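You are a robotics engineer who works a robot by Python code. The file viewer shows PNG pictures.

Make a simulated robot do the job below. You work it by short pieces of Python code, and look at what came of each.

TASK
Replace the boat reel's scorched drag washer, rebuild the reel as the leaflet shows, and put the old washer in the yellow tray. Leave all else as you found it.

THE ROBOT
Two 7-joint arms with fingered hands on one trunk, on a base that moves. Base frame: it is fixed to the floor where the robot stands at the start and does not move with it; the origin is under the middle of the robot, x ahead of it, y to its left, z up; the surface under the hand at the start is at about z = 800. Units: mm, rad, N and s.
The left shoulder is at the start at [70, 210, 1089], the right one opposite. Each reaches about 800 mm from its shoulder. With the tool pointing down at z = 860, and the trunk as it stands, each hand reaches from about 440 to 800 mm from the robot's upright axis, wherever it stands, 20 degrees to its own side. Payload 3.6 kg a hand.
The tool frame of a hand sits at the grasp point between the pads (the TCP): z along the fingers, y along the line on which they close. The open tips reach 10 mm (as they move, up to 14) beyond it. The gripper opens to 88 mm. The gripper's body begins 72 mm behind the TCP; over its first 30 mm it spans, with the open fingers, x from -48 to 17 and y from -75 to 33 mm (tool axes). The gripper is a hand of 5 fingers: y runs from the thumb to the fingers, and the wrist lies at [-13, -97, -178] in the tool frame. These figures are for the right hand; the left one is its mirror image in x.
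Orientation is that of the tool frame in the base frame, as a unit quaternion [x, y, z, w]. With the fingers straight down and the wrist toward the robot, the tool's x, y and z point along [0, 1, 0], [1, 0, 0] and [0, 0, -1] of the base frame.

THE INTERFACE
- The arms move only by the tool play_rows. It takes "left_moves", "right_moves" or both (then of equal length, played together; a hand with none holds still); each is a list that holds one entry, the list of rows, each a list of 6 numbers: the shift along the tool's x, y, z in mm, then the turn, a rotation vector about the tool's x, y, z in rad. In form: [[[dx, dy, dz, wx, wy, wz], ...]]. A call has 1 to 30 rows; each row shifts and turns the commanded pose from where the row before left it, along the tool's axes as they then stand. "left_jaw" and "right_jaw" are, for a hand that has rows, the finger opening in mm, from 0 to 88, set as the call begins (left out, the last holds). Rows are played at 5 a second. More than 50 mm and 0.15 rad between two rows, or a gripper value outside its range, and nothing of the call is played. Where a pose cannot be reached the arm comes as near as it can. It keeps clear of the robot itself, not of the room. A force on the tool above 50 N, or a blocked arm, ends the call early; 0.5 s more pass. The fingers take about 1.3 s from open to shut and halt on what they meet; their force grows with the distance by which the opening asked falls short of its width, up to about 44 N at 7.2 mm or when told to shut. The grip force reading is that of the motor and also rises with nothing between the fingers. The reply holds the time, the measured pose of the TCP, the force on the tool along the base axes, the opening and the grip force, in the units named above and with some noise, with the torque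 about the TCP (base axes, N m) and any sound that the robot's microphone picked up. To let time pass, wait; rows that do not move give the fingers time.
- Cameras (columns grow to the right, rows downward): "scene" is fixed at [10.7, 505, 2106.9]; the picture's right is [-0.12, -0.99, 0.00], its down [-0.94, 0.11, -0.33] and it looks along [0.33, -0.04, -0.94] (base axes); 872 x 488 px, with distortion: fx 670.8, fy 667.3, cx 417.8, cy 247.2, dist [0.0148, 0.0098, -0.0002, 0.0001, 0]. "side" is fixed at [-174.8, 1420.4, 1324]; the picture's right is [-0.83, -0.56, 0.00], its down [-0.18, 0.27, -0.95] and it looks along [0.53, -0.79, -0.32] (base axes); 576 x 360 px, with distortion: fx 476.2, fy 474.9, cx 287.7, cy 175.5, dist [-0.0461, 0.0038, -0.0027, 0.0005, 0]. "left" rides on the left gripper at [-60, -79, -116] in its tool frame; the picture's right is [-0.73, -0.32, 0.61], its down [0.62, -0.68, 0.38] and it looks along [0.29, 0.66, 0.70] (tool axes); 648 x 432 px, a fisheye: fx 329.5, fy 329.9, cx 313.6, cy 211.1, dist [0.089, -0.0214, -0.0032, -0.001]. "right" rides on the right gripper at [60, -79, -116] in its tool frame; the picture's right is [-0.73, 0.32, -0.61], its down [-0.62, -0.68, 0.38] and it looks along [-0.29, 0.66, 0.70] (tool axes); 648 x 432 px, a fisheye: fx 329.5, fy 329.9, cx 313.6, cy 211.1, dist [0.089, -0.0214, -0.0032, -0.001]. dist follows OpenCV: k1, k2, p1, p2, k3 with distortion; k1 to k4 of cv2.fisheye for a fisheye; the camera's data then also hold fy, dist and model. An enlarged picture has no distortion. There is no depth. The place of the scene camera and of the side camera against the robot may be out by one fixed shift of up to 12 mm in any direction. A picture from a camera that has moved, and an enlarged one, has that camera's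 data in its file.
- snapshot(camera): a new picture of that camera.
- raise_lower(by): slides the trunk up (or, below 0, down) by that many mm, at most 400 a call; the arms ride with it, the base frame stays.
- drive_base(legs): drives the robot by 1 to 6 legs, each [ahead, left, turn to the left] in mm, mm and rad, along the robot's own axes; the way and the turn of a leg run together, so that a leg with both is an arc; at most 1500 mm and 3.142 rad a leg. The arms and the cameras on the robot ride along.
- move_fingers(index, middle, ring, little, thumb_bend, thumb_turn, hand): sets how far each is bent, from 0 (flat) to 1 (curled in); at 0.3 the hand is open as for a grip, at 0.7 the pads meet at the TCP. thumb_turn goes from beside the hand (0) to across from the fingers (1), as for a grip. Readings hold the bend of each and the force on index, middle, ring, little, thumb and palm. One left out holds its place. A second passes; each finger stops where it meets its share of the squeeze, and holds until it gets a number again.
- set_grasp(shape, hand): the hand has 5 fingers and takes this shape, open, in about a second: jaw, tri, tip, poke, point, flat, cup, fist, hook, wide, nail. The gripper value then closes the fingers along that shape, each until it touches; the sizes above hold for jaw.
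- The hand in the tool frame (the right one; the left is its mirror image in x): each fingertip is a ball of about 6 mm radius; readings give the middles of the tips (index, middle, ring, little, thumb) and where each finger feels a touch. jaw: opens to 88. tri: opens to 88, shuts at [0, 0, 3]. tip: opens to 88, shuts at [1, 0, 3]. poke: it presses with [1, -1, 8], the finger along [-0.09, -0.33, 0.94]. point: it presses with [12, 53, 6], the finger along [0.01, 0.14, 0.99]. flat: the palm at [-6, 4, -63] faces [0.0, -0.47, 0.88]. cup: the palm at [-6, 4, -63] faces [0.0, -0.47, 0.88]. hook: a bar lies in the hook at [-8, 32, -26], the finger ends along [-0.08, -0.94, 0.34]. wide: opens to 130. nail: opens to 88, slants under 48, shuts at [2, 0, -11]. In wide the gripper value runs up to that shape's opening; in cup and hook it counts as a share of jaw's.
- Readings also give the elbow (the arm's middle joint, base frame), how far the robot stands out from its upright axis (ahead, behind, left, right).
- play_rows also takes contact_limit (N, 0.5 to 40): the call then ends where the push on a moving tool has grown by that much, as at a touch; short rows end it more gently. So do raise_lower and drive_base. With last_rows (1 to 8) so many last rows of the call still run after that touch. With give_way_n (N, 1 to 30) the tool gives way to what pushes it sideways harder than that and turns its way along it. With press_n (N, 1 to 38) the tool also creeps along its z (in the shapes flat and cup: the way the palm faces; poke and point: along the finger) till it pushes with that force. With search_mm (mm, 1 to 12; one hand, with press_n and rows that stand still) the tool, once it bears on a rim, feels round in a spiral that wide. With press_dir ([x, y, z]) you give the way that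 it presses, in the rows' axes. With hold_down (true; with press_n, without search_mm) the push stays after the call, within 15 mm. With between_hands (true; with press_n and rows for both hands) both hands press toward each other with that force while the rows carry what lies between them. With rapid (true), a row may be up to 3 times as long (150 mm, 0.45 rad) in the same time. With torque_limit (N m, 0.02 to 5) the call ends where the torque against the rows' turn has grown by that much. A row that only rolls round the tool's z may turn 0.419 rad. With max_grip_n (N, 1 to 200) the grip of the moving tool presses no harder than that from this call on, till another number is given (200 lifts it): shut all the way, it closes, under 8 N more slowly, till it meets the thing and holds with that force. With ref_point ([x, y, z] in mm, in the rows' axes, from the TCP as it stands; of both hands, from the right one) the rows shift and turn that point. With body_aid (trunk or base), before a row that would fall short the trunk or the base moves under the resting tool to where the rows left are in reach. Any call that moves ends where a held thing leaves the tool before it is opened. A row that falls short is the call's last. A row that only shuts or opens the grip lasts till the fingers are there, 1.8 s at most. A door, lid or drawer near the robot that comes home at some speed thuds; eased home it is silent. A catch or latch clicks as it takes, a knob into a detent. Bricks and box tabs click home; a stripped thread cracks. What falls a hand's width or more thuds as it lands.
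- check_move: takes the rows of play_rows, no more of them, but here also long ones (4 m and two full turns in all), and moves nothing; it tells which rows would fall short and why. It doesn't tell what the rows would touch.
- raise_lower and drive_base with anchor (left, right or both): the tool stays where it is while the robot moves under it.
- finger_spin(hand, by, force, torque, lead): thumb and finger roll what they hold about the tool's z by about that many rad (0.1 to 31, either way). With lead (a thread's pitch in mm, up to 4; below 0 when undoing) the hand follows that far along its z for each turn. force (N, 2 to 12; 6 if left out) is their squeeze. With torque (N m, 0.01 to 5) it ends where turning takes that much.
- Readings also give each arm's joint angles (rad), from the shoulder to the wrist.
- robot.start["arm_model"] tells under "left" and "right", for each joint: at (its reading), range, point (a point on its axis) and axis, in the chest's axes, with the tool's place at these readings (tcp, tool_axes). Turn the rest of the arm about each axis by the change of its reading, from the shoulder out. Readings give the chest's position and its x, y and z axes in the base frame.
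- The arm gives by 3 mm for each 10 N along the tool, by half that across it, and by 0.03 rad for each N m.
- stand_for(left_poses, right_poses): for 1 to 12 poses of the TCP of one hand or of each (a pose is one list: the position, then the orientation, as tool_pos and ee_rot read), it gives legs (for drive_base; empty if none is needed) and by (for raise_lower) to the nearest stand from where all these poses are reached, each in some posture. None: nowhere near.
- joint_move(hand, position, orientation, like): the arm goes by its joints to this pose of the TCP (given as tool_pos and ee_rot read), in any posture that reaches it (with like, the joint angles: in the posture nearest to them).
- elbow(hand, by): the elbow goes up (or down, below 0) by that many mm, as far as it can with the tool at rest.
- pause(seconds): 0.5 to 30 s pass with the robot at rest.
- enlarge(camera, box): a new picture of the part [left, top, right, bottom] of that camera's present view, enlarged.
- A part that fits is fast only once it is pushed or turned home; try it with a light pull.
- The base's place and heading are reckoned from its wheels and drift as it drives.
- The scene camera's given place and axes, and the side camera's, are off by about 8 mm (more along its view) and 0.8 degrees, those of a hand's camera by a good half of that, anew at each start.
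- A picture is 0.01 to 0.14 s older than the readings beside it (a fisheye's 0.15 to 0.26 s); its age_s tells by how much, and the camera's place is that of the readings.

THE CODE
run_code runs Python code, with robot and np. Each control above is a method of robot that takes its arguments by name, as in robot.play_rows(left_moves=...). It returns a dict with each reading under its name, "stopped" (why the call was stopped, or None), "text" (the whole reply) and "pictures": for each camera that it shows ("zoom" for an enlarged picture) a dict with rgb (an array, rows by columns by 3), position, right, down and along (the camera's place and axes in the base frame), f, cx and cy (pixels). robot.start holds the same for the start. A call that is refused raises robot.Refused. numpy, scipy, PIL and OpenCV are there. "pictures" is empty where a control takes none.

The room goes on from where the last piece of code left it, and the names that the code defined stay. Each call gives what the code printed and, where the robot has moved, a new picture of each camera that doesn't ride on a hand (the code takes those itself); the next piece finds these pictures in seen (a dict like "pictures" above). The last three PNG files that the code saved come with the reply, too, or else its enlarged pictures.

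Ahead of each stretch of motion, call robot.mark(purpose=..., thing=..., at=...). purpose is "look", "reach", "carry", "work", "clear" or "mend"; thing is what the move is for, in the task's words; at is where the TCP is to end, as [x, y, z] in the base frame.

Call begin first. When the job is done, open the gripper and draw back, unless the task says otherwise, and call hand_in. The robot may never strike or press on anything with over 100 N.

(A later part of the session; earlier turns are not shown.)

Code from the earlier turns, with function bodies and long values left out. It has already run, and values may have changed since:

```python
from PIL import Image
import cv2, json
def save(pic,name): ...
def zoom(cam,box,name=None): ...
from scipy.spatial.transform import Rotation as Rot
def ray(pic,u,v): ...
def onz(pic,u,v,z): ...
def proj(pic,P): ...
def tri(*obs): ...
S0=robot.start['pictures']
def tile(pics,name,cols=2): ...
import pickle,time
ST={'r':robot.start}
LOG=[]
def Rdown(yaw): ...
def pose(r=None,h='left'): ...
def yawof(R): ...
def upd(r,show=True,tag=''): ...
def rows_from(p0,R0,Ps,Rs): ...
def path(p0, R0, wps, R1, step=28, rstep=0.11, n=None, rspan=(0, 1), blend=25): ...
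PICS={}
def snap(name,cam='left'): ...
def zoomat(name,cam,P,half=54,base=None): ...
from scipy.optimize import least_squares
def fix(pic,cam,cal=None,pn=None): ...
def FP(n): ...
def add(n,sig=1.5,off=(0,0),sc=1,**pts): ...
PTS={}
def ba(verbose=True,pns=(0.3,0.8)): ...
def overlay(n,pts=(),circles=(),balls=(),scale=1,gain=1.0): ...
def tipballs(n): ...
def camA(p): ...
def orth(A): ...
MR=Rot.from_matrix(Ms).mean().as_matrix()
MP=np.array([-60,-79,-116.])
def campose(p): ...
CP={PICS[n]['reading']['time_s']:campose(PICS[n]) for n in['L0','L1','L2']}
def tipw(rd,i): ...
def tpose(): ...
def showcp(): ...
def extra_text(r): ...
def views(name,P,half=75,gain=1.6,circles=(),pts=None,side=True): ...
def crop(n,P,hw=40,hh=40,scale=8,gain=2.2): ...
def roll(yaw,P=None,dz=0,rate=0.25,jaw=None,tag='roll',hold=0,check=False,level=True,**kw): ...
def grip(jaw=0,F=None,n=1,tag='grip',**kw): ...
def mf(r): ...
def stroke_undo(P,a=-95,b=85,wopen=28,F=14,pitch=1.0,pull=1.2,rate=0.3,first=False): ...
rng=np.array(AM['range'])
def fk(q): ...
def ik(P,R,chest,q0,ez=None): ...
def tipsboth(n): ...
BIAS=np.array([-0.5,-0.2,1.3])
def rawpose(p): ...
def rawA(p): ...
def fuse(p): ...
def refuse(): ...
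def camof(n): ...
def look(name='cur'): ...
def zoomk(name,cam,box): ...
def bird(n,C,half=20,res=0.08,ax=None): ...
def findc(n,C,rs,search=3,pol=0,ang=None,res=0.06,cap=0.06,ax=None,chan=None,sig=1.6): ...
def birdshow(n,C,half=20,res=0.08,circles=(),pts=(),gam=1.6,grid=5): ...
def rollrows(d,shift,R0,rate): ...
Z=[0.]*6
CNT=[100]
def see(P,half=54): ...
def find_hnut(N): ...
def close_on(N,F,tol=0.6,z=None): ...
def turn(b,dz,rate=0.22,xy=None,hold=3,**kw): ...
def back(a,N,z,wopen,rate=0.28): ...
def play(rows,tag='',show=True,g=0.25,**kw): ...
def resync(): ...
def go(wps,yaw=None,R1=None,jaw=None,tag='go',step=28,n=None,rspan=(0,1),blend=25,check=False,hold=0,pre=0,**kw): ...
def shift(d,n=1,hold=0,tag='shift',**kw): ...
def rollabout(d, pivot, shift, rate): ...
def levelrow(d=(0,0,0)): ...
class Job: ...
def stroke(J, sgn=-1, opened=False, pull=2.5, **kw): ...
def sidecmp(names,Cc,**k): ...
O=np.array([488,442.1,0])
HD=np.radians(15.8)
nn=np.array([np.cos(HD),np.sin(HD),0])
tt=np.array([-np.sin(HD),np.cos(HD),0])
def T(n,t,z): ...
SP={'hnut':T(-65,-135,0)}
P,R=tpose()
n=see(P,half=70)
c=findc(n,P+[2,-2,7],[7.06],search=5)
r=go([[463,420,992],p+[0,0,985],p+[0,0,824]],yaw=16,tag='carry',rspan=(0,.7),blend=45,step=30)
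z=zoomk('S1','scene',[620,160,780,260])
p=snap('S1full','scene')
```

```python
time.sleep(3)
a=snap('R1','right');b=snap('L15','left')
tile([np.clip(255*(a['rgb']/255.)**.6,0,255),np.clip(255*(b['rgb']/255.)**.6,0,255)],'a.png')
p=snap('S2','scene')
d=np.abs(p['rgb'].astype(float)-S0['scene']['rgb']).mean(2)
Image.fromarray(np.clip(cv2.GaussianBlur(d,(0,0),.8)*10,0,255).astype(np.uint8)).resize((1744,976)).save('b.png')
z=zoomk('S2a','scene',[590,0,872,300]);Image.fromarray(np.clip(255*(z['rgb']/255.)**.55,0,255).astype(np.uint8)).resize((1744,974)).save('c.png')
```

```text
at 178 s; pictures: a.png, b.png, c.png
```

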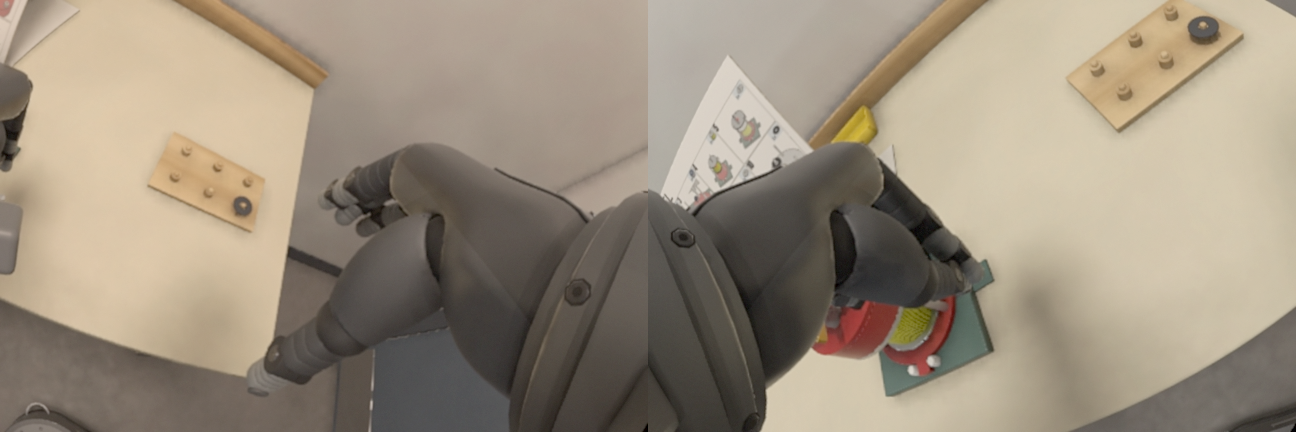

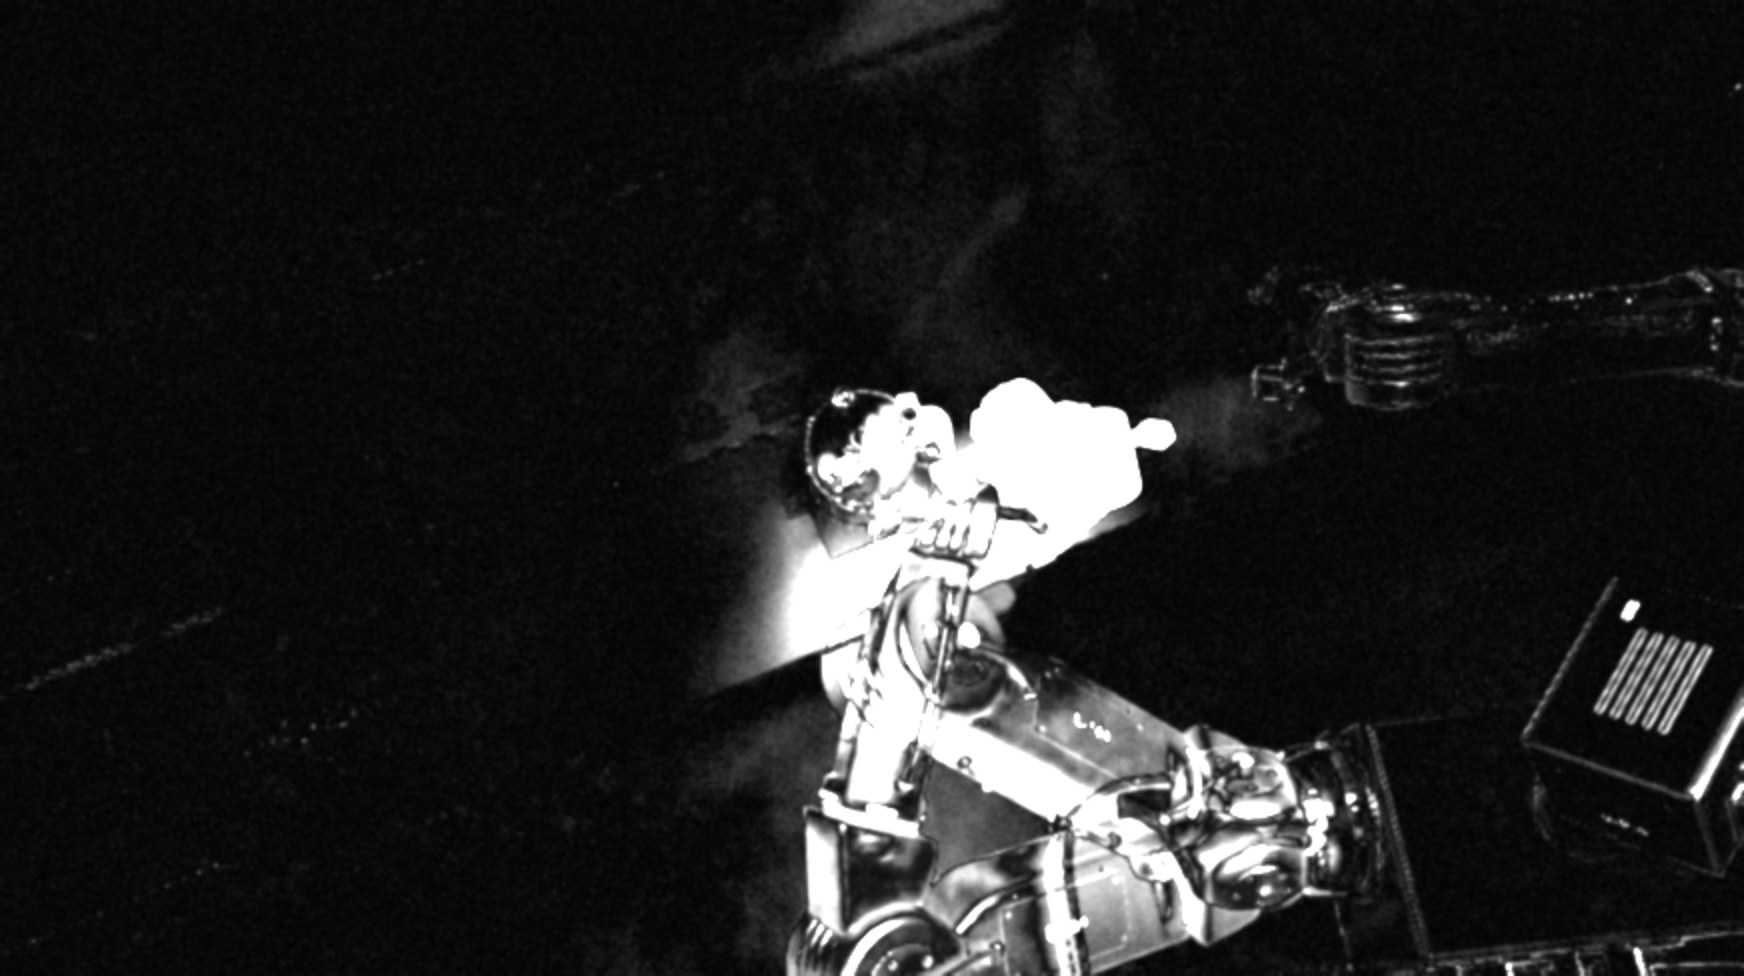

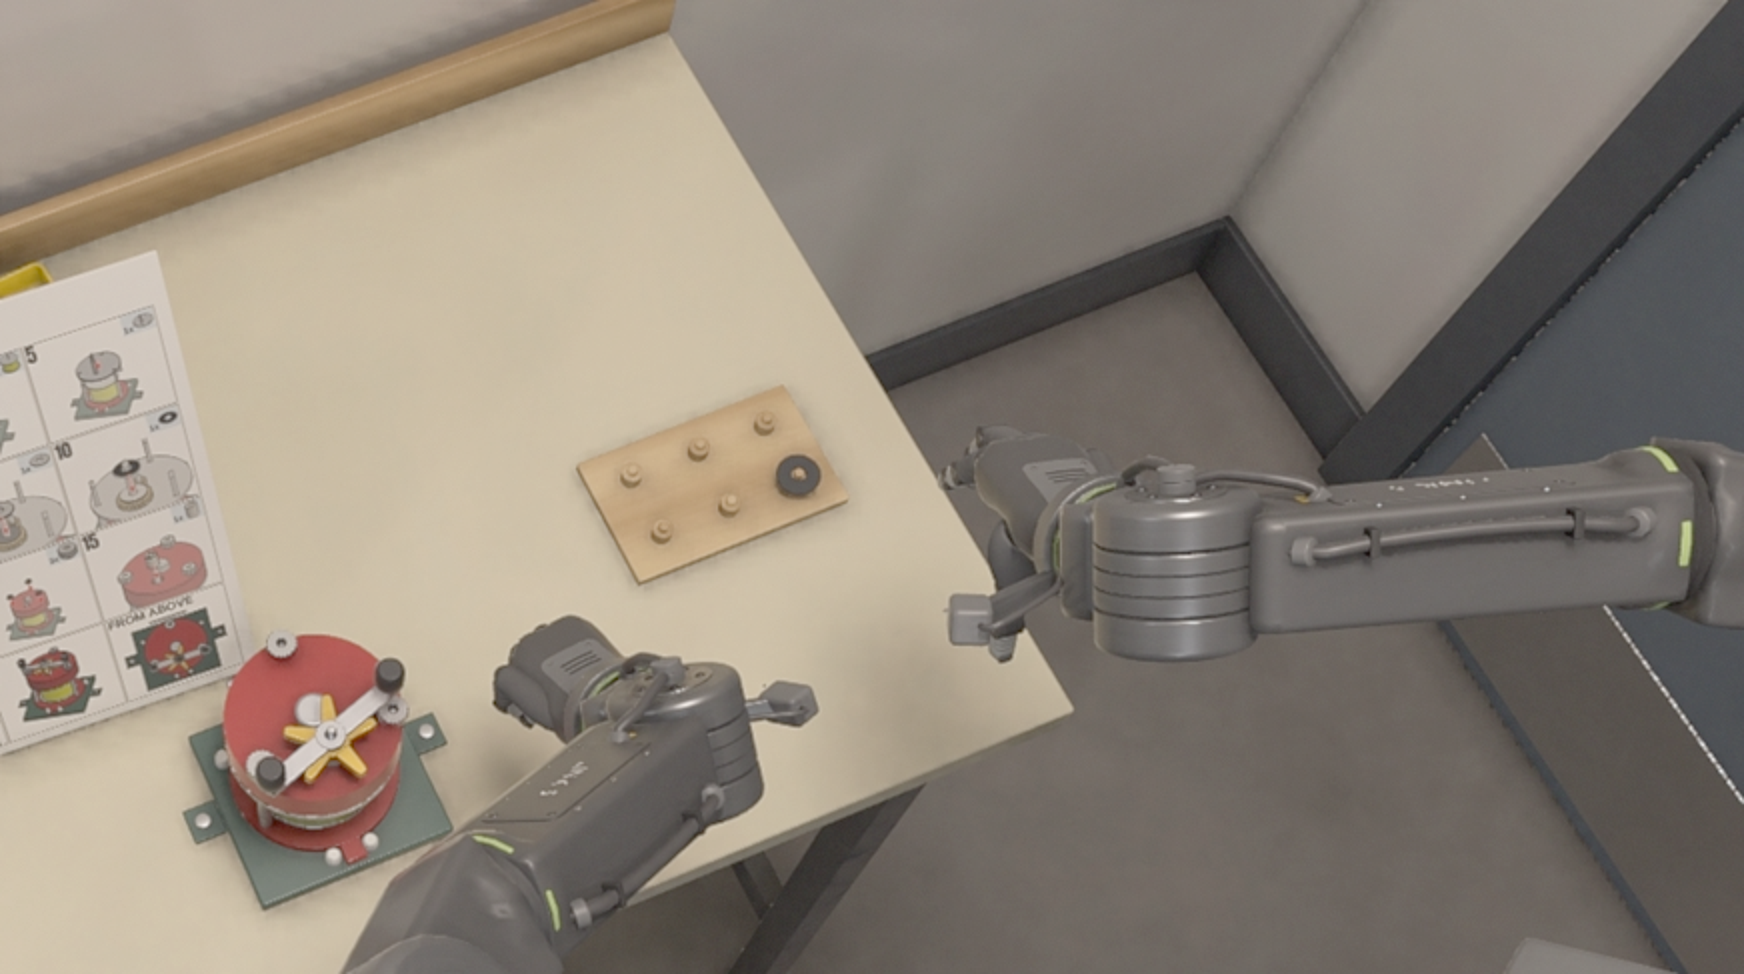

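```python
def gam(p,g=.55,s=1):
    im=np.clip(255*(np.asarray(p['rgb'] if isinstance(p,dict) else p)/255.)**g,0,255).astype(np.uint8)
    return cv2.resize(im,None,fx=s,fy=s,interpolation=cv2.INTER_CUBIC) if s!=1 else im
a=zoomk('D15','side',[300,220,576,360]);Image.fromarray(gam(a,.45,3)).save('a.png')
b=zoomk('R2','right',[240,230,440,430]);c=zoomk('R3','right',[0,280,250,432]);tile([gam(b,.5),gam(c,.5)],'b.png')
d=zoomk('S3','scene',[560,200,872,400]);Image.fromarray(gam(d,.45,2)).save('c.png')
```

```text
at 183 s; pictures: a.png, b.png, c.png
```

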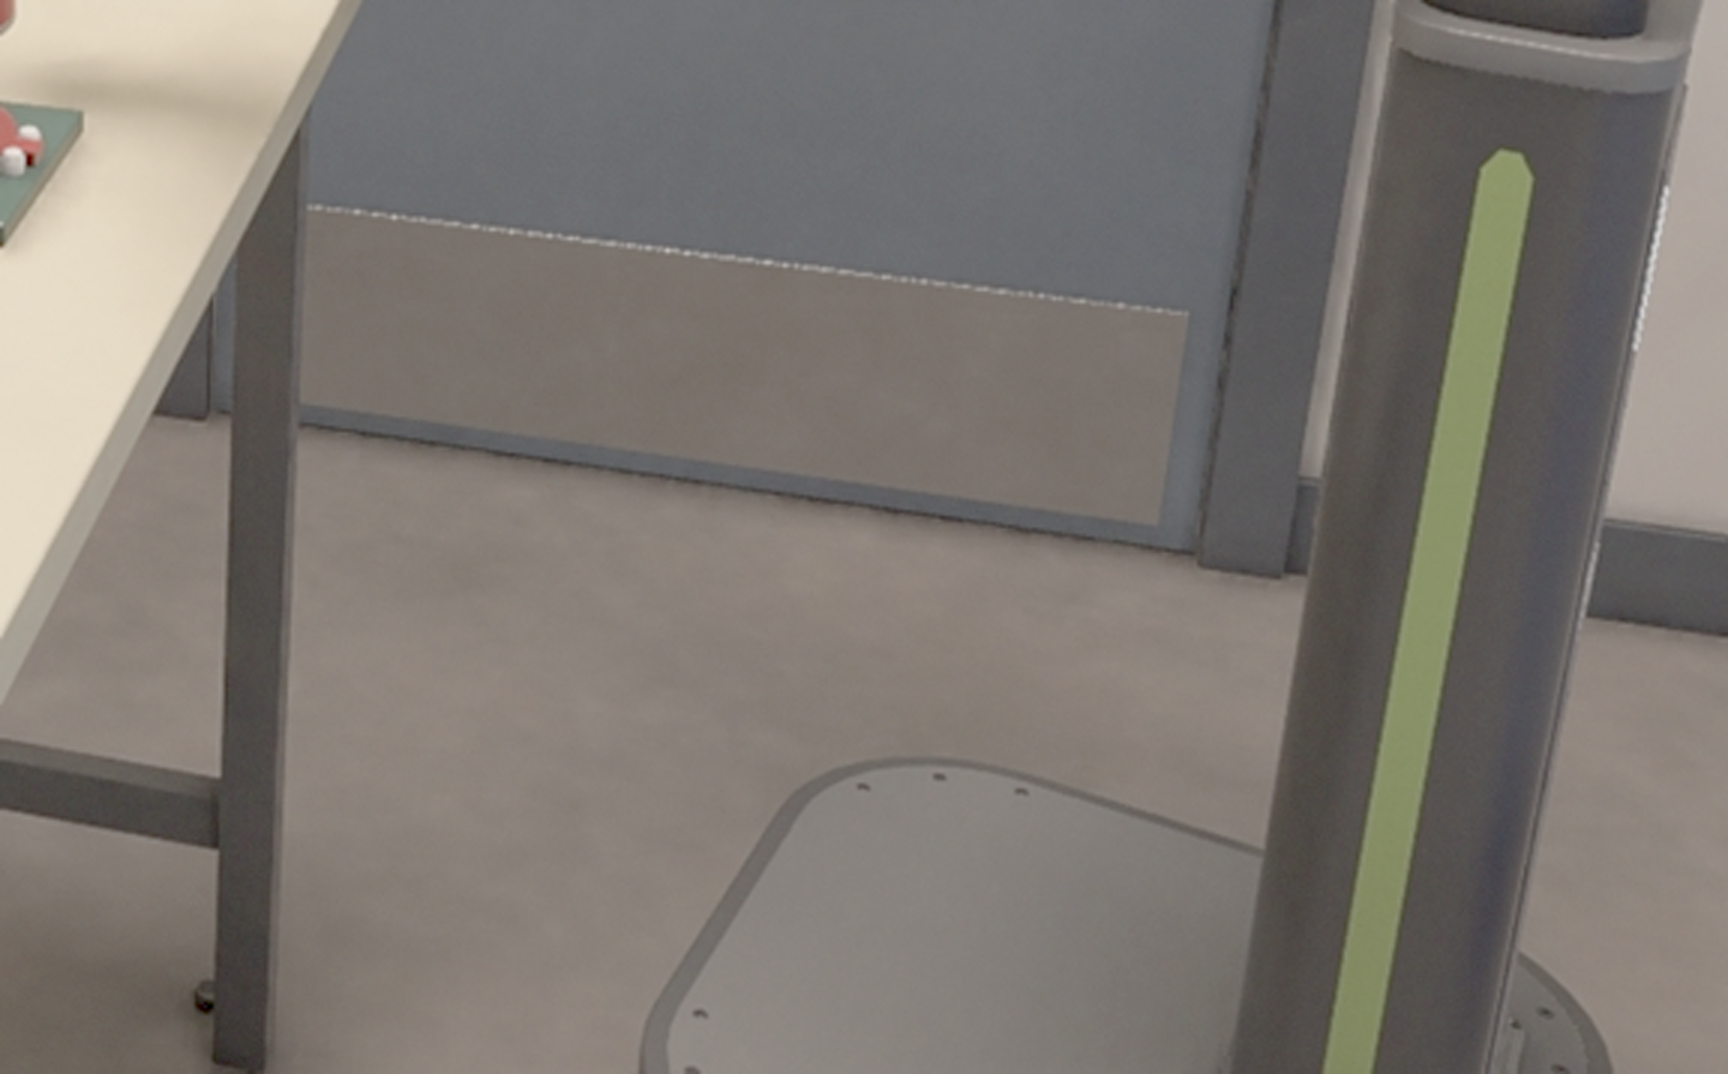

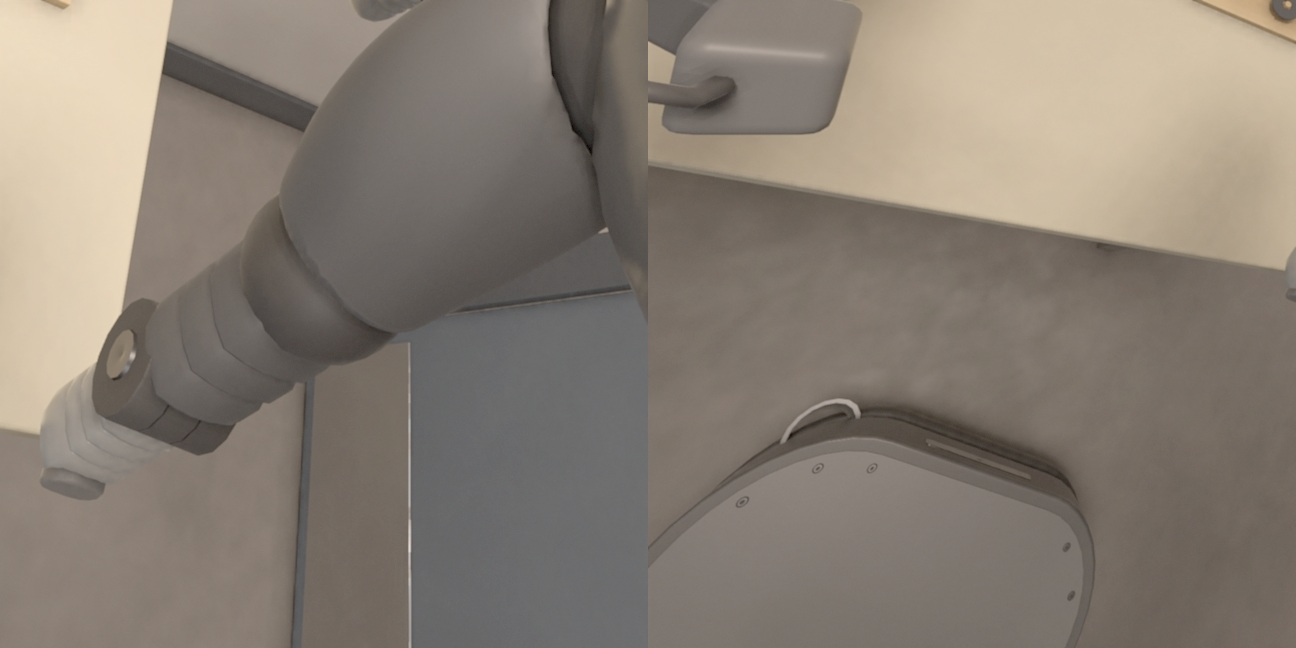

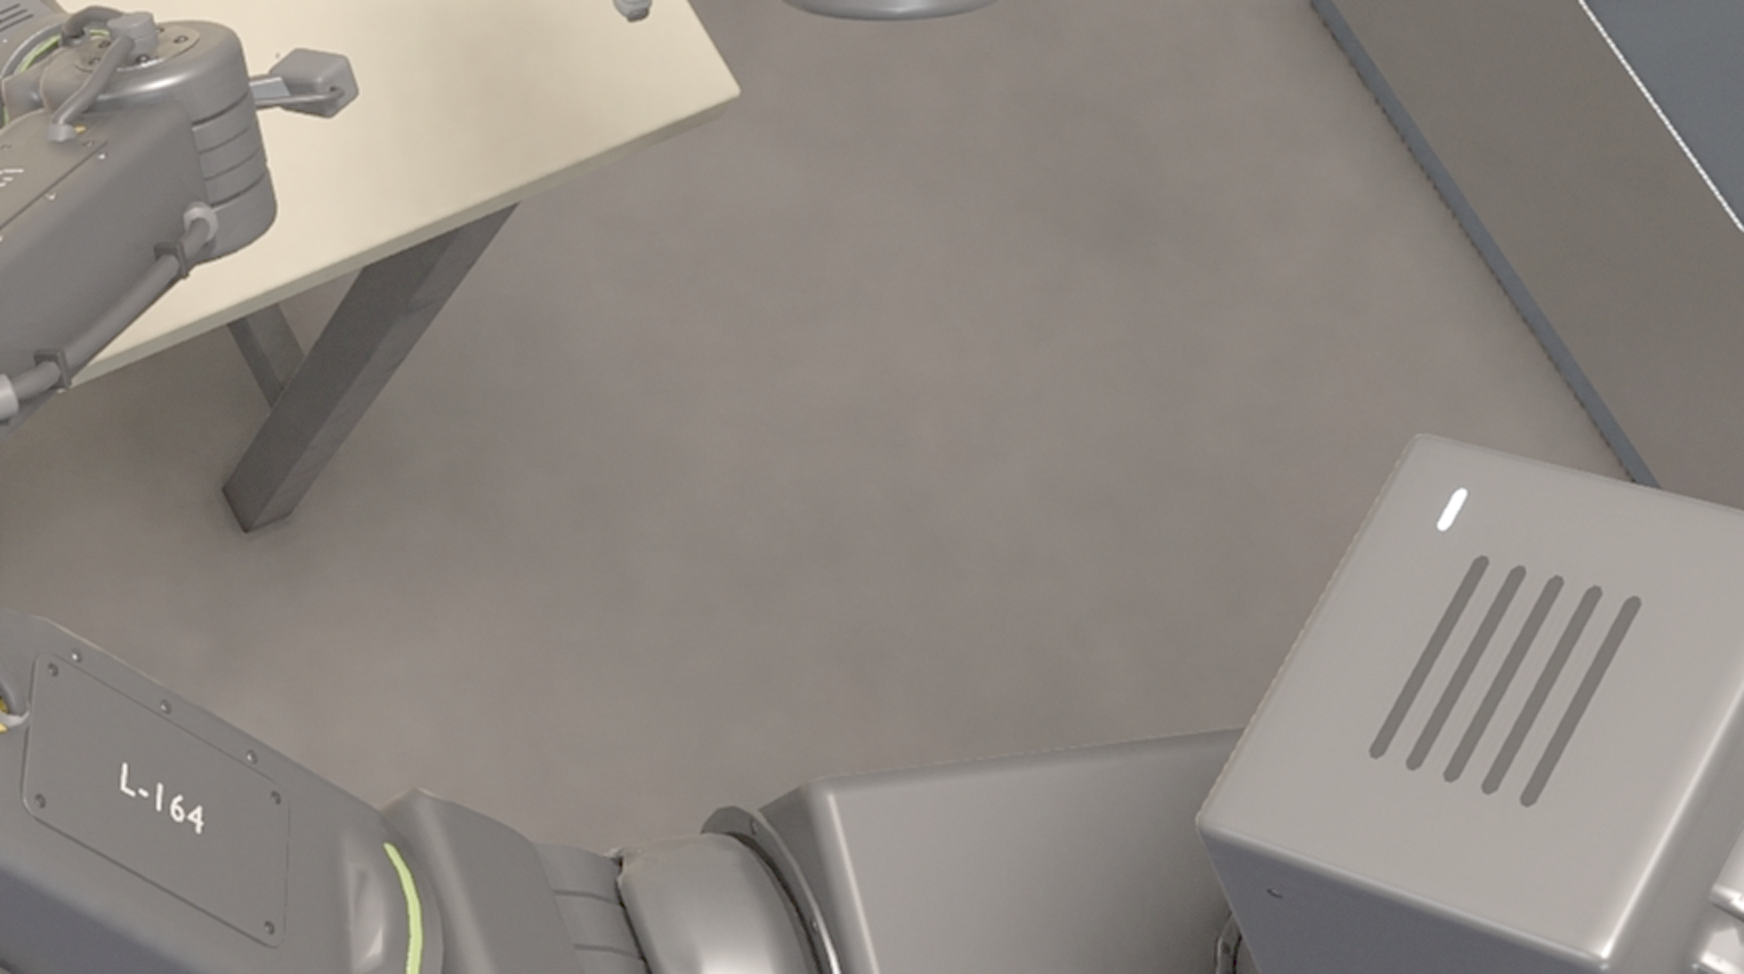

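```python
time.sleep(3)
print('nut',onz(FP('D15'),205/3,997/3,10),'leg',onz(FP('D15'),215/3,1062/3,0),onz(FP('D15'),265/3,1068/3,0))
print('leg scene',[onz(FP('S3'),u/2,v/2,0) for u,v in[(222,490),(247,532),(290,517)]])
a=zoomk('D16','side',[290,300,386,360]);time.sleep(3)
b=zoomk('D17','side',[290,300,386,360])
tile([gam(a,.45,1.5),gam(b,.45,1.5)],'a.png')
c=zoomk('D18','side',[260,220,536,360]);Image.fromarray(gam(c,.45,3)).save('b.png')
```

```text
nut [564.38 -29.64  10.  ] leg [534.24  11.9    0.  ] [504.21  -0.98   0.  ]
leg scene [array([525.13,  20.52,   0.  ]), array([494.67,   9.64,   0.  ]), array([501.19, -20.63,   0.  ])]
at 188 s; pictures: a.png, b.png
```

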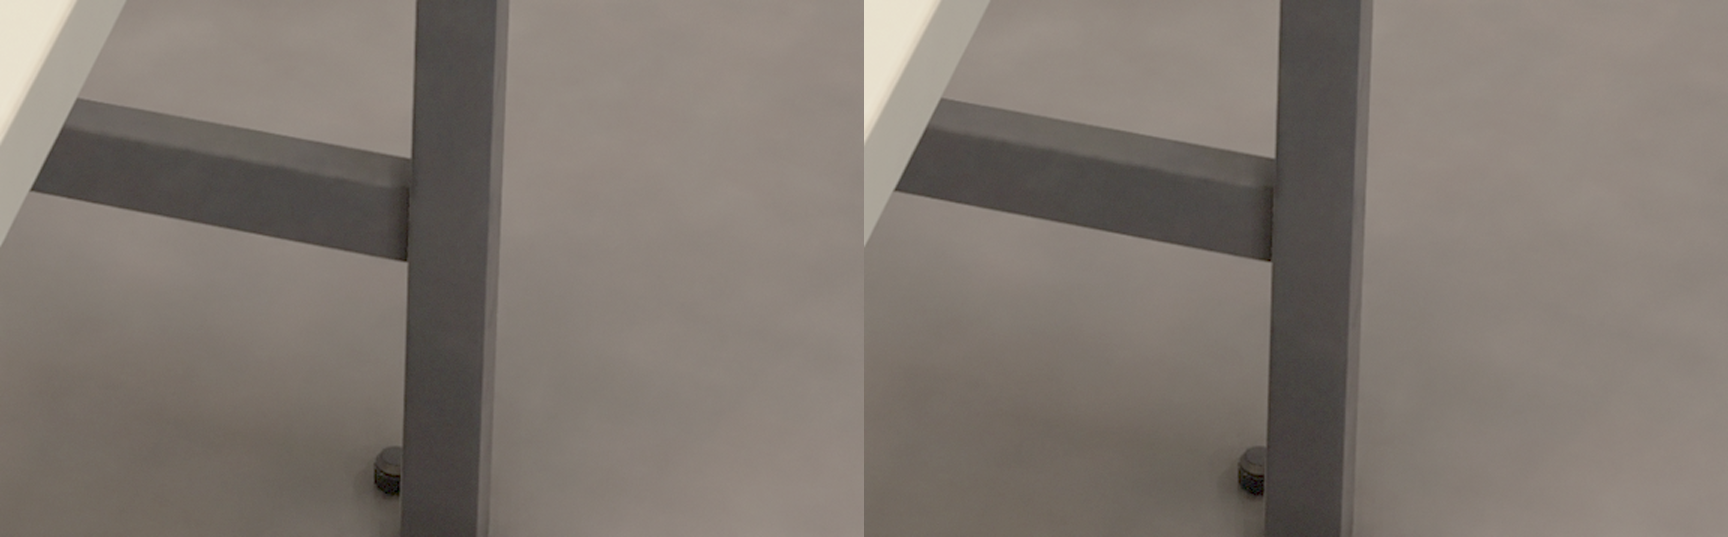

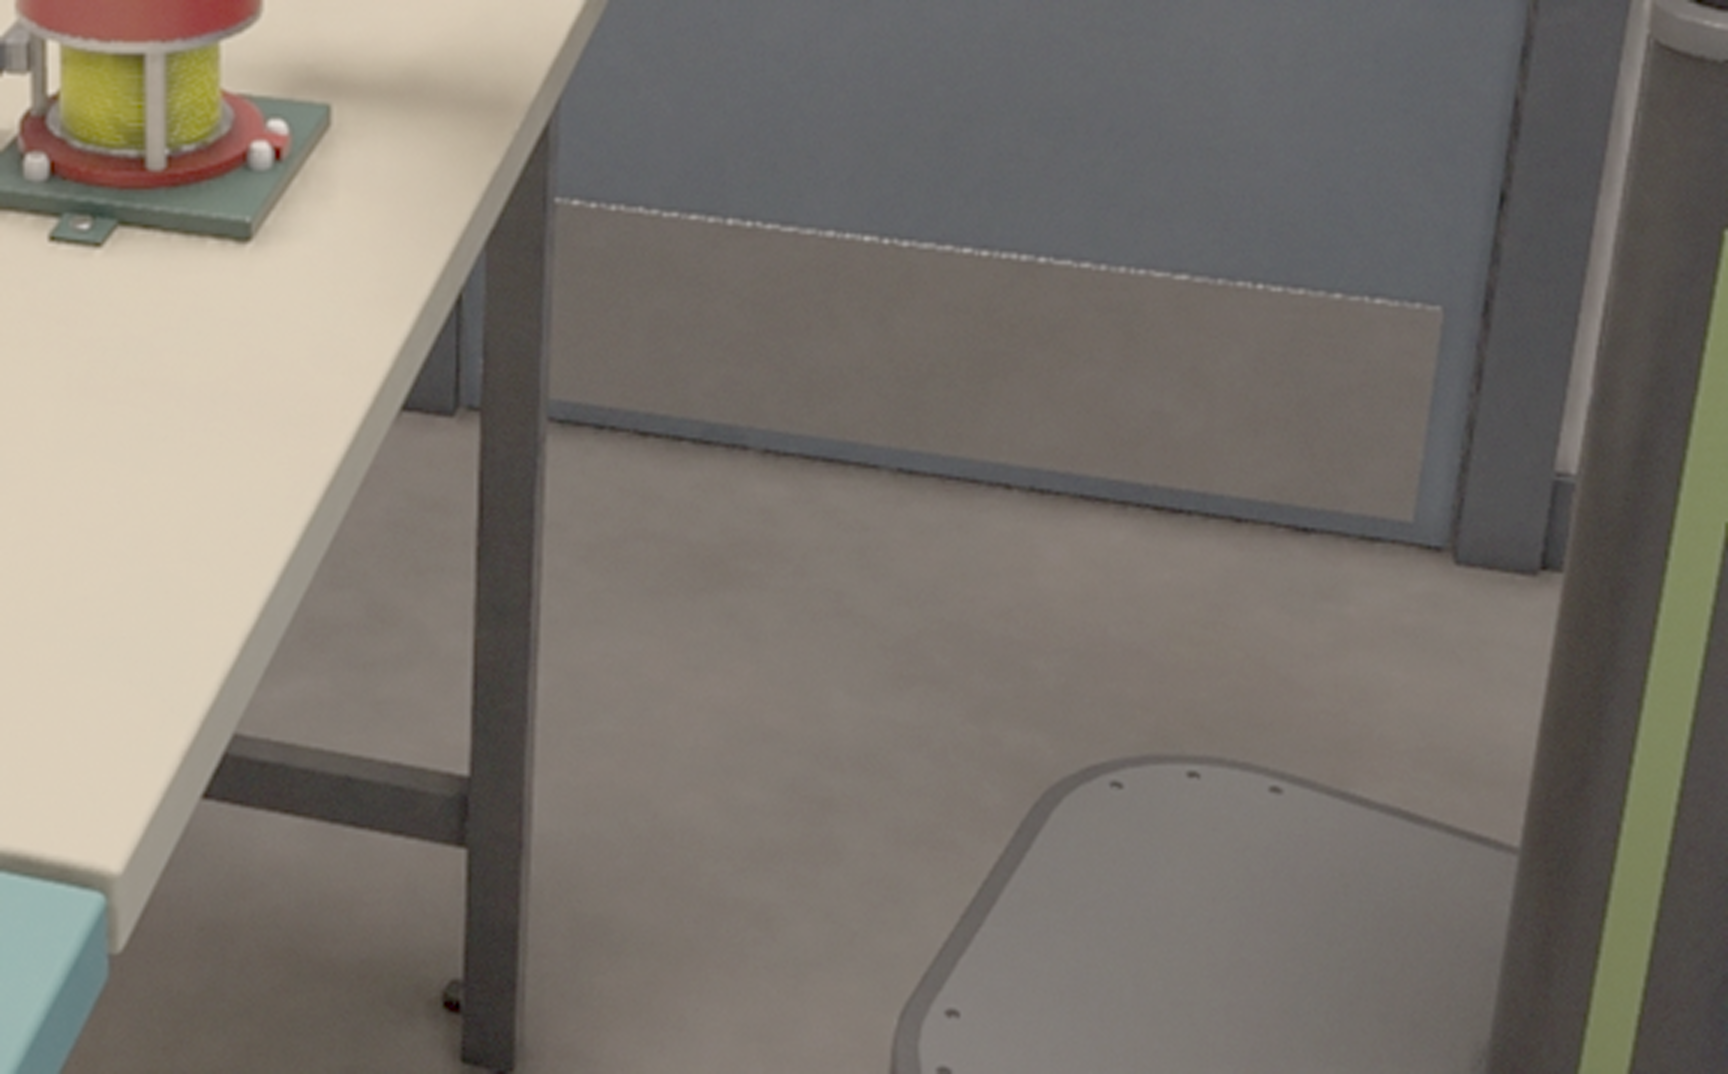

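```python
def nt(P): d=np.array(P)-O;return np.round([d@nn,d@tt,P[2]],0)
def ont(pic,u,v,t):
    o,r=ray(pic,u,v);return o+r*(t-(o-O)@tt)/(r@tt)
q=FP('D16');s=1.5
print('nut top',onz(q,393/s,456/s,16),nt(onz(q,393/s,456/s,16)))
for p in[(410,160),(409,188),(407,261),(80,98),(32,190)]: print('rail',nt(ont(q,p[0]/s,p[1]/s,-417)),nt(ont(q,p[0]/s,p[1]/s,-447)))
q=FP('S3');print('leg',[nt(onz(q,u/2,v/2,0)) for u,v in[(222,490),(247,532),(290,517)]])
q=FP('D15');print('leg',[nt(onz(q,u/3,v/3,0)) for u,v in[(215,1062),(265,1068)]])
print('door',[nt(onz(q,u/3,v/3,0)) for u,v in[(300,425),(1200,552),(1283,577)]])
print('base',[onz(q,u/3,v/3,250) for u,v in[(645,1050),(900,757),(1260,850)]])
q=FP('S2a');print('door',[(onz(q,u/2,v/2,0),nt(onz(q,u/2,v/2,0))) for u,v in[(1440,625),(1675,970),(1197,270),(1322,470)]])
print('table',[nt(onz(q,u/2,v/2,803)) for u,v in[(1073,710),(668,35),(640,893)]])
def quat(yaw): return Rot.from_matrix(Rdown(np.radians(yaw))).as_quat().tolist()
for y in[30,45,60,75,90]:
    r=robot.stand_for(right_poses=[[560,-35,10]+quat(y),[530,-100,120]+quat(y)]);print(y,r['text'])
print(robot.start['arm_model']['right']['range'])
```

```text
nut top [564.55 -32.69  16.  ] [ -56. -478.   16.]
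rail [ -72. -417.  223.] [ -66. -447.  201.]
rail [ -71. -417.  208.] [ -66. -447.  187.]
rail [ -72. -417.  170.] [ -66. -447.  148.]
rail [  80. -417.  224.] [  89. -447.  203.]
rail [ 103. -417.  170.] [ 113. -447.  148.]
leg [array([ -79., -416.,    0.]), array([-111., -418.,    0.]), array([-113., -449.,    0.])]
leg [array([ -73., -427.,    0.]), array([-105., -431.,    0.])]
door [array([   38., -1300.,     0.]), array([ -745., -1305.,     0.]), array([ -808., -1282.,     0.])]
base [array([210.27, 146.02, 250.  ]), array([ 172.64, -194.82,  250.  ]), array([ -30.97, -217.08,  250.  ])]
door [(array([ 806.87, -794.54,    0.  ]), array([  -30., -1277.,     0.])), (array([ 413.22, -910.37,    0.  ]), array([ -440., -1281.,     0.])), (array([1265.45, -658.34,    0.  ]), array([  448., -1271.,     0.])), (array([1001.5 , -724.57,    0.  ]), array([  176., -1262.,     0.]))]
table [array([-149., -468.,  803.]), array([ 432., -465.,  803.]), array([-151., -157.,  803.])]
30 legs: [[75.0, 0.0, 0.0]]
by: -600.0
45 legs: [[75.0, 0.0, 0.0]]
by: -600.0
60 legs: [[75.0, 75.0, 0.0]]
by: -600.0
75 legs: [[150.0, 0.0, 0.0]]
by: -600.0
90 legs: [[150.0, 0.0, 0.0]]
by: -600.0
[[-1.15192, 2.96706], [-0.40143, 2.56563], [-2.56563, 2.56563], [0.03491, 2.51327], [-2.86234, 2.86234], [-1.41372, 1.41372], [-3.00197, 3.00197]]
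at 192 s; pictures: scene, side
```

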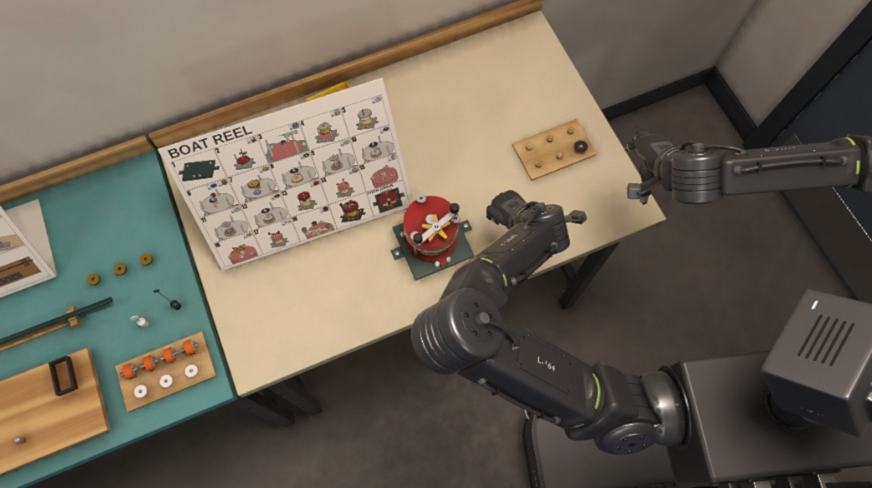

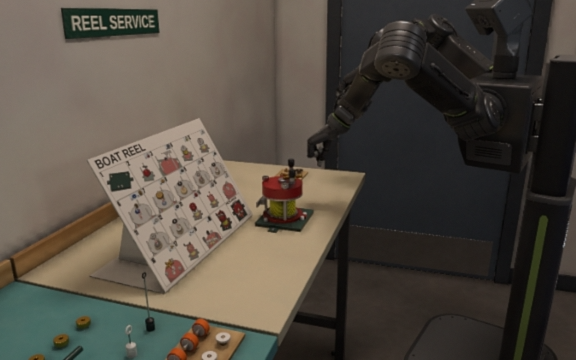

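```python
def mkmodel(h):
    A=robot.start['arm_model'][h];at=np.array(A['at']);pt=np.array(A['point']);axs=np.array(A['axis']);axs=axs/np.linalg.norm(axs,axis=1)[:,None];TA=np.array(A['tool_axes']).T
    def fk(q):
        R=np.eye(3);t=np.zeros(3);js=[]
        for i in range(7):
            a=axs[i];js.append((R@pt[i]+t,R@a));Q=Rot.from_rotvec(a*(q[i]-at[i])).as_matrix();t=t+R@(pt[i]-Q@pt[i]);R=R@Q
        return R@np.array(A['tcp'])+t,R@TA,js
    return fk
FK={h:mkmodel(h) for h in('left','right')}
def ik2(h,P,R,chest,q0,hd=0):
    Rc=Rot.from_rotvec([0,0,hd]).as_matrix()
    def f(q):
        p,Q,js=FK[h](q);m=(q-rng.mean(1))/(rng[:,1]-rng[:,0])*2
        return np.r_[(Rc@p+chest-P),300*Rot.from_matrix(R.T@Rc@Q).as_rotvec(),2*m**3,0.05*(q-q0)]
    s=least_squares(f,np.clip(q0,rng[:,0]+.01,rng[:,1]-.01),bounds=(rng[:,0],rng[:,1]));q=s.x
    return q,round(float(np.linalg.norm(s.fun[:6])),1),round(float(np.min(np.minimum(q-rng[:,0],rng[:,1]-q))),2),Rc@FK[h](q)[2][3][0]+chest
NF=T(-59,-469,9);print(NF)
qr=np.array(ST['r']['right_joint angles'])
for bx in[0,40,75]:
  for y in[30,45,60]:
    for q0 in(qr,np.array([0.8,1.0,-0.8,1.2,1,-0.8,0.5])):
        print(bx,y,*ik2('right',NF,Rdown(np.radians(y)),np.array([2+bx,1.5,466.]),q0))
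```

```text
[558.93 -25.24   9.  ]
0 30 [ 0.82  0.36 -1.32  1.29  0.57 -0.77  0.57] 0.0 0.65 [ 292.34 -292.5   268.75]
0 30 [ 0.82  0.36 -1.31  1.29  0.57 -0.77  0.56] 0.0 0.64 [ 291.82 -292.29  268.07]
0 45 [ 0.82  0.36 -1.27  1.22  0.87 -0.69  0.07] 0.0 0.72 [ 293.89 -293.42  270.9 ]
0 45 [ 0.82  0.36 -1.27  1.22  0.87 -0.7   0.07] 0.0 0.72 [ 293.47 -293.22  270.33]
0 60 [ 0.86  0.34 -1.27  1.11  1.23 -0.71 -0.46] 0.0 0.71 [ 301.8  -286.45  277.42]
0 60 [ 0.86  0.34 -1.26  1.11  1.23 -0.71 -0.46] 0.0 0.7 [ 301.54 -286.31  277.04]
40 30 [ 0.78  0.44 -1.35  1.48  0.46 -0.83  0.71] 0.0 0.58 [ 318.05 -314.95  263.81]
40 30 [ 0.77  0.44 -1.35  1.48  0.46 -0.83  0.7 ] 0.0 0.58 [ 317.44 -314.76  263.08]
40 45 [ 0.77  0.45 -1.3   1.42  0.73 -0.73  0.24] 0.0 0.68 [ 316.95 -318.05  264.3 ]
40 45 [ 0.77  0.45 -1.29  1.42  0.73 -0.73  0.24] 0.0 0.68 [ 316.41 -317.84  263.64]
40 60 [ 0.8   0.44 -1.29  1.33  1.08 -0.71 -0.26] 0.0 0.71 [ 324.32 -315.02  270.51]
40 60 [ 0.8   0.44 -1.29  1.33  1.08 -0.71 -0.26] 0.0 0.7 [ 323.95 -314.86  270.01]
75 30 [ 0.74  0.49 -1.38  1.62  0.38 -0.88  0.81] 0.0 0.53 [ 340.44 -330.48  259.86]
75 30 [ 0.73  0.49 -1.38  1.62  0.38 -0.88  0.8 ] 0.0 0.53 [ 339.73 -330.3   259.08]
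75 45 [ 0.72  0.51 -1.32  1.57  0.62 -0.77  0.36] 0.0 0.65 [ 337.44 -335.28  259.89]
75 45 [ 0.72  0.51 -1.31  1.57  0.62 -0.77  0.36] 0.0 0.65 [ 336.82 -335.06  259.18]
75 60 [ 0.75  0.51 -1.31  1.5   0.95 -0.72 -0.12] 0.0 0.7 [ 343.77 -334.39  265.44]
75 60 [ 0.75  0.51 -1.3   1.5   0.95 -0.72 -0.12] 0.0 0.69 [ 343.32 -334.22  264.89]
at 192 s; pictures: none, as the robot has not moved
```

```python
HAND=['left']
MPS={'left':MP.copy()};MRS={'left':MR.copy()};BIASS={'left':BIAS.copy(),'right':np.zeros(3)}
sm=[(S0['right'],robot.start),(PICS['R1'],PICS['R1']['reading'])]
MPS['right']=np.mean([(p['position']-pose(r,'right')[0])@pose(r,'right')[1] for p,r in sm],0)
MRS['right']=Rot.from_matrix([pose(r,'right')[1].T@orth(camA(p)) for p,r in sm]).mean().as_matrix()
print(MPS['right'],[(p['position']-pose(r,'right')[0])@pose(r,'right')[1] for p,r in sm])
def fuse(p,h='left'):
    if 'pos0' not in p: p['pos0']=np.array(p['position'],float);p['A0']=camA(p).copy()
    Rk=orth(p['A0'])@MRS[h].T;Pk=p['pos0']-Rk@MPS[h]
    Pr,Rr=pose(p['reading'],h);Pr=Pr+BIASS[h];w=0.5
    P=Pk*(1-w)+Pr*w;R=Rk@Rot.from_rotvec(w*Rot.from_matrix(Rk.T@Rr).as_rotvec()).as_matrix()
    p['position']=P+R@MPS[h];p['right'],p['down'],p['along']=(R@MRS[h]).T;p['tcp']=(P,R);p['hand']=h
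    return P,R
def look(name=None):
    h=HAND[0];name=name or h[0].upper()+'cur'
    p=snap(name,h);ST['cp']=fuse(p,h);ST['cpt']=(ST['r']['time_s'],h);ST['pic']=name
    if h=='left': CP[p['reading']['time_s']]=ST['cp']
    return p
def tpose():
    if ST.get('cpt')!=(ST['r']['time_s'],HAND[0]): look()
    return ST['cp']
def zoomk(name,cam,box):
    p=zoom(cam,[int(round(b)) for b in box]); p['reading']={k:v for k,v in ST['r'].items() if k!='pictures'}; PICS[name]=p
    if cam in('left','right'): fuse(p,cam)
    return p
def zoomat(name,cam,P,half=54,base=None):
    base=base or fix(robot.snapshot(camera=cam)['pictures'][cam],cam)
    u,v=proj(base,P)[0];H_,W=base['rgb'].shape[:2]
    hx=half;hy=half if cam in('left','right') else half*H_/W
    u=np.clip(u,hx,W-hx);v=np.clip(v,hy,H_-hy)
    return zoomk(name,cam,[u-hx,v-hy,u+hx,v+hy])
def see(P,half=54):
    CNT[0]+=1;n=HAND[0][0].upper()+'%d'%CNT[0];tpose();zoomat(n,HAND[0],P,half=half,base=FP(ST['pic']));return n
def seeside(P,half=48):
    CNT[0]+=1;n='D%d'%CNT[0];zoomat(n,'side',P,half=half);return n
def mf(r): h=HAND[0];return np.array(r.get(h+'_mean force',r[h+'_contact_force']))
def tipballs(n,idx=(0,4)):
    p=PICS[n];h=p.get('hand',HAND[0]);rd=p['reading']
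    P,R=p['tcp'] if 'tcp' in p else (CP[rd['time_s']] if h=='left' else tpose())
    return [(P+R@np.array(rd[h+'_fingertips'][i]),6) for i in idx]
def touches(r=None):
    r=r or ST['r'];return r.get(HAND[0]+'_touch') or [None]*5
def play(rows,tag='',show=True,g=0.25,jaw=None,other=None,**kw):
    h=HAND[0]
    if 'left_jaw' in kw: jaw=kw.pop('left_jaw')
    if jaw is not None: kw[h+'_jaw']=jaw
    if other: kw.update(other)
    r=upd(robot.play_rows(**{h+'_moves':[rows]},**kw),tag=tag,show=False)
    P,R=tpose();c,Q=ST['cmd']
    for w in rows: c=c+Q@np.array(w[:3]);Q=Q@Rot.from_rotvec(w[3:]).as_matrix()
    err=P-c
    if r['stopped'] or any(k in kw for k in('press_n','give_way_n','search_mm')) or np.linalg.norm(err)>6: c,Q=P.copy(),R.copy()
    elif np.linalg.norm(mf(r))<1.5:
        c=c+g*err;Q=Q@Rot.from_rotvec(g*Rot.from_matrix(Q.T@R).as_rotvec()).as_matrix()
    ST['cmd']=[c,Q];LOG[-1][1].update(P=P,R=R,err=err)
    if show or r['stopped'] or extra_text(r): print(f"[{tag}] t={r['time_s']} P={P} err={err} yaw={np.degrees(yawof(R)):.1f} tilt={np.round(R[:2,2]*1000)} F={mf(r)} Mz={r[h+'_moment'][2]} open={r[h+'_opening']} ff={r[h+'_finger forces'][:5]} elb={r[h+'_elbow'][2]:.0f}",extra_text(r) or '')
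    return r
def gorows(wps,yaw=None,R1=None,step=28,n=None,rspan=(0,1),blend=25,hold=0,pre=0,start=None):
    p0,R0=start or ST['cmd']
    if np.ndim(wps[0])==0: wps=[wps]
    if R1 is None: R1=Rdown(np.radians(yaw)) if yaw is not None else R0
    Ps,Rs=path(p0,R0,wps,R1,step=step,n=n,rspan=rspan,blend=blend)
    if len(Ps)+hold+pre>30: Ps,Rs=path(p0,R0,wps,R1,n=30-hold-pre,rspan=rspan,blend=blend)
    return [Z]*pre+rows_from(p0,R0,Ps,Rs)+[Z]*hold
def go(wps,yaw=None,R1=None,tag='go',step=28,n=None,rspan=(0,1),blend=25,check=False,hold=0,pre=0,**kw):
    rows=gorows(wps,yaw,R1,step,n,rspan,blend,hold,pre)
    if check: return robot.check_move(**{HAND[0]+'_moves':[rows]})['text'].split('\n')[0]
    return play(rows,tag=tag,**kw)
def use(h): HAND[0]=h;resync()
use('left')
for P,y in[([250,420,1000],45),([230,480,1000],50),([200,560,1000],55),([170,640,1000],60)]:
    print(P,nt(P),go([[420,300,985],[300,400,1000],P],yaw=y,check=True))
use('right');print(ST['cmd'][0],ST['r']['right_joint angles'])
for P,y in[([450,-330,1050],30),([480,-250,1050],40),([450,-300,950],40)]:
    print(P,nt(P),go([P],yaw=y,check=True))
```

```text
[  61.2   -77.49 -114.6 ] [array([  60.62,  -77.11, -114.6 ]), array([  61.78,  -77.88, -114.6 ])]
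[250, 420, 1000] [-235.   44. 1000.] left hand would fall short: row 8, 9, 10, 11, 12, 13 (row 8: joint 4 at its end (1 is at the shoulder); short by 24.0 mm and 0.035 rad; the last pose is in reach with the trunk moved by -100.0 mm; with body_aid the robot looks for a place from which the rows are in reach)
[230, 480, 1000] [-238.  107. 1000.] left hand would fall short: row 8, 9, 10, 11 (row 8: joint 4 at its end (1 is at the shoulder); short by 9.0 mm and 0.017 rad; the last pose is in reach with the trunk moved by -50.0 mm; with body_aid the robot looks for a place from which the rows are in reach)
[200, 560, 1000] [-245.  192. 1000.] left hand would fall short: row 9, 10, 11 (row 9: joint 4 at its end (1 is at the shoulder); short by 25.0 mm and 0.035 rad; another posture of the arm reaches the last pose; with body_aid the robot looks for a place from which the rows are in reach)
[170, 640, 1000] [-252.  277. 1000.] left hand would fall short: row 9, 10, 11 (row 9: joint 4 at its end (1 is at the shoulder); short by 15.0 mm and 0.017 rad; another posture of the arm reaches the last pose; with body_aid the robot looks for a place from which the rows are in reach)
[ 465.02   91.12 1072.44] [2.232, 0.094, -1.733, 1.676, 1.569, -1.408, 1.583]
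[450, -330, 1050] [-247. -733. 1050.] every row is in reach
[480, -250, 1050] [-196. -664. 1050.] every row is in reach
[450, -300, 950] [-239. -704.  950.] every row is in reach
at 196 s; pictures: scene, side
```

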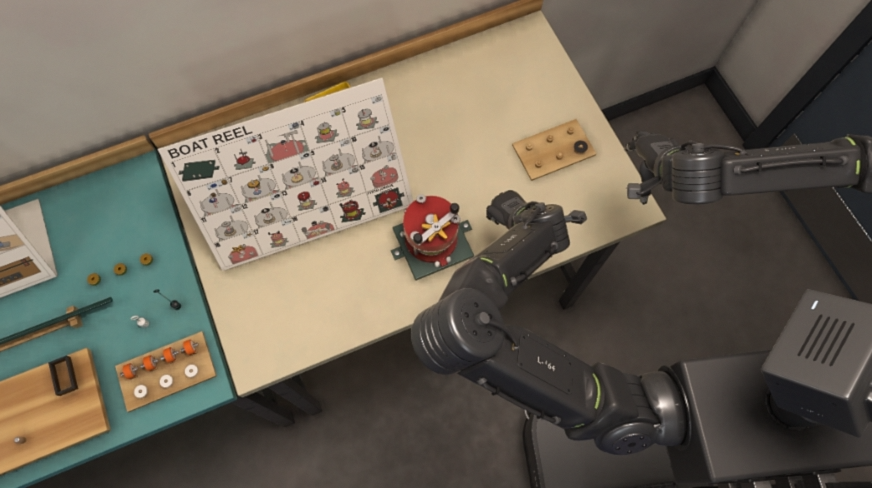

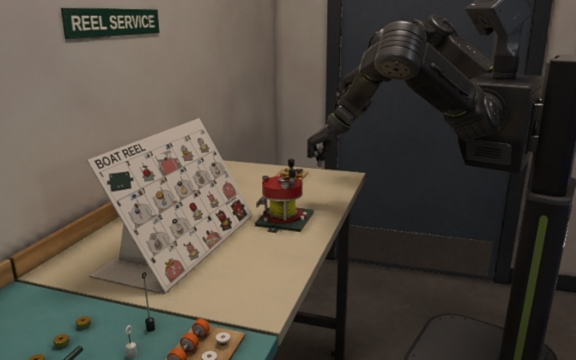

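```python
use('left')
for W,y in[([[450,310,995],[370,480,995],[190,620,960]],20),([[450,310,995],[370,480,995],[190,620,960]],0),([[450,310,995],[390,480,995],[170,660,960]],35),([[420,300,950],[330,400,920],[230,520,900]],10),([[450,310,995],[370,480,995],[220,540,940]],10)]:
    print(W[-1],nt(W[-1]),y,go(W,yaw=y,check=True,blend=60))
print(ST['r']['left_joint angles'],ST['r']['left_elbow'])
```

```text
[190, 620, 960] [-238.  252.  960.] 20 every row is in reach
[190, 620, 960] [-238.  252.  960.] 0 every row is in reach
[170, 660, 960] [-247.  296.  960.] 35 every row is in reach
[230, 520, 900] [-227.  145.  900.] 10 every row is in reach
[220, 540, 940] [-231.  167.  940.] 10 every row is in reach
[-0.452, 2.255, 0.283, 2.286, 1.124, -0.927, 1.696] [183.1, 444.0, 1255.0]
at 200 s; pictures: scene, side
```

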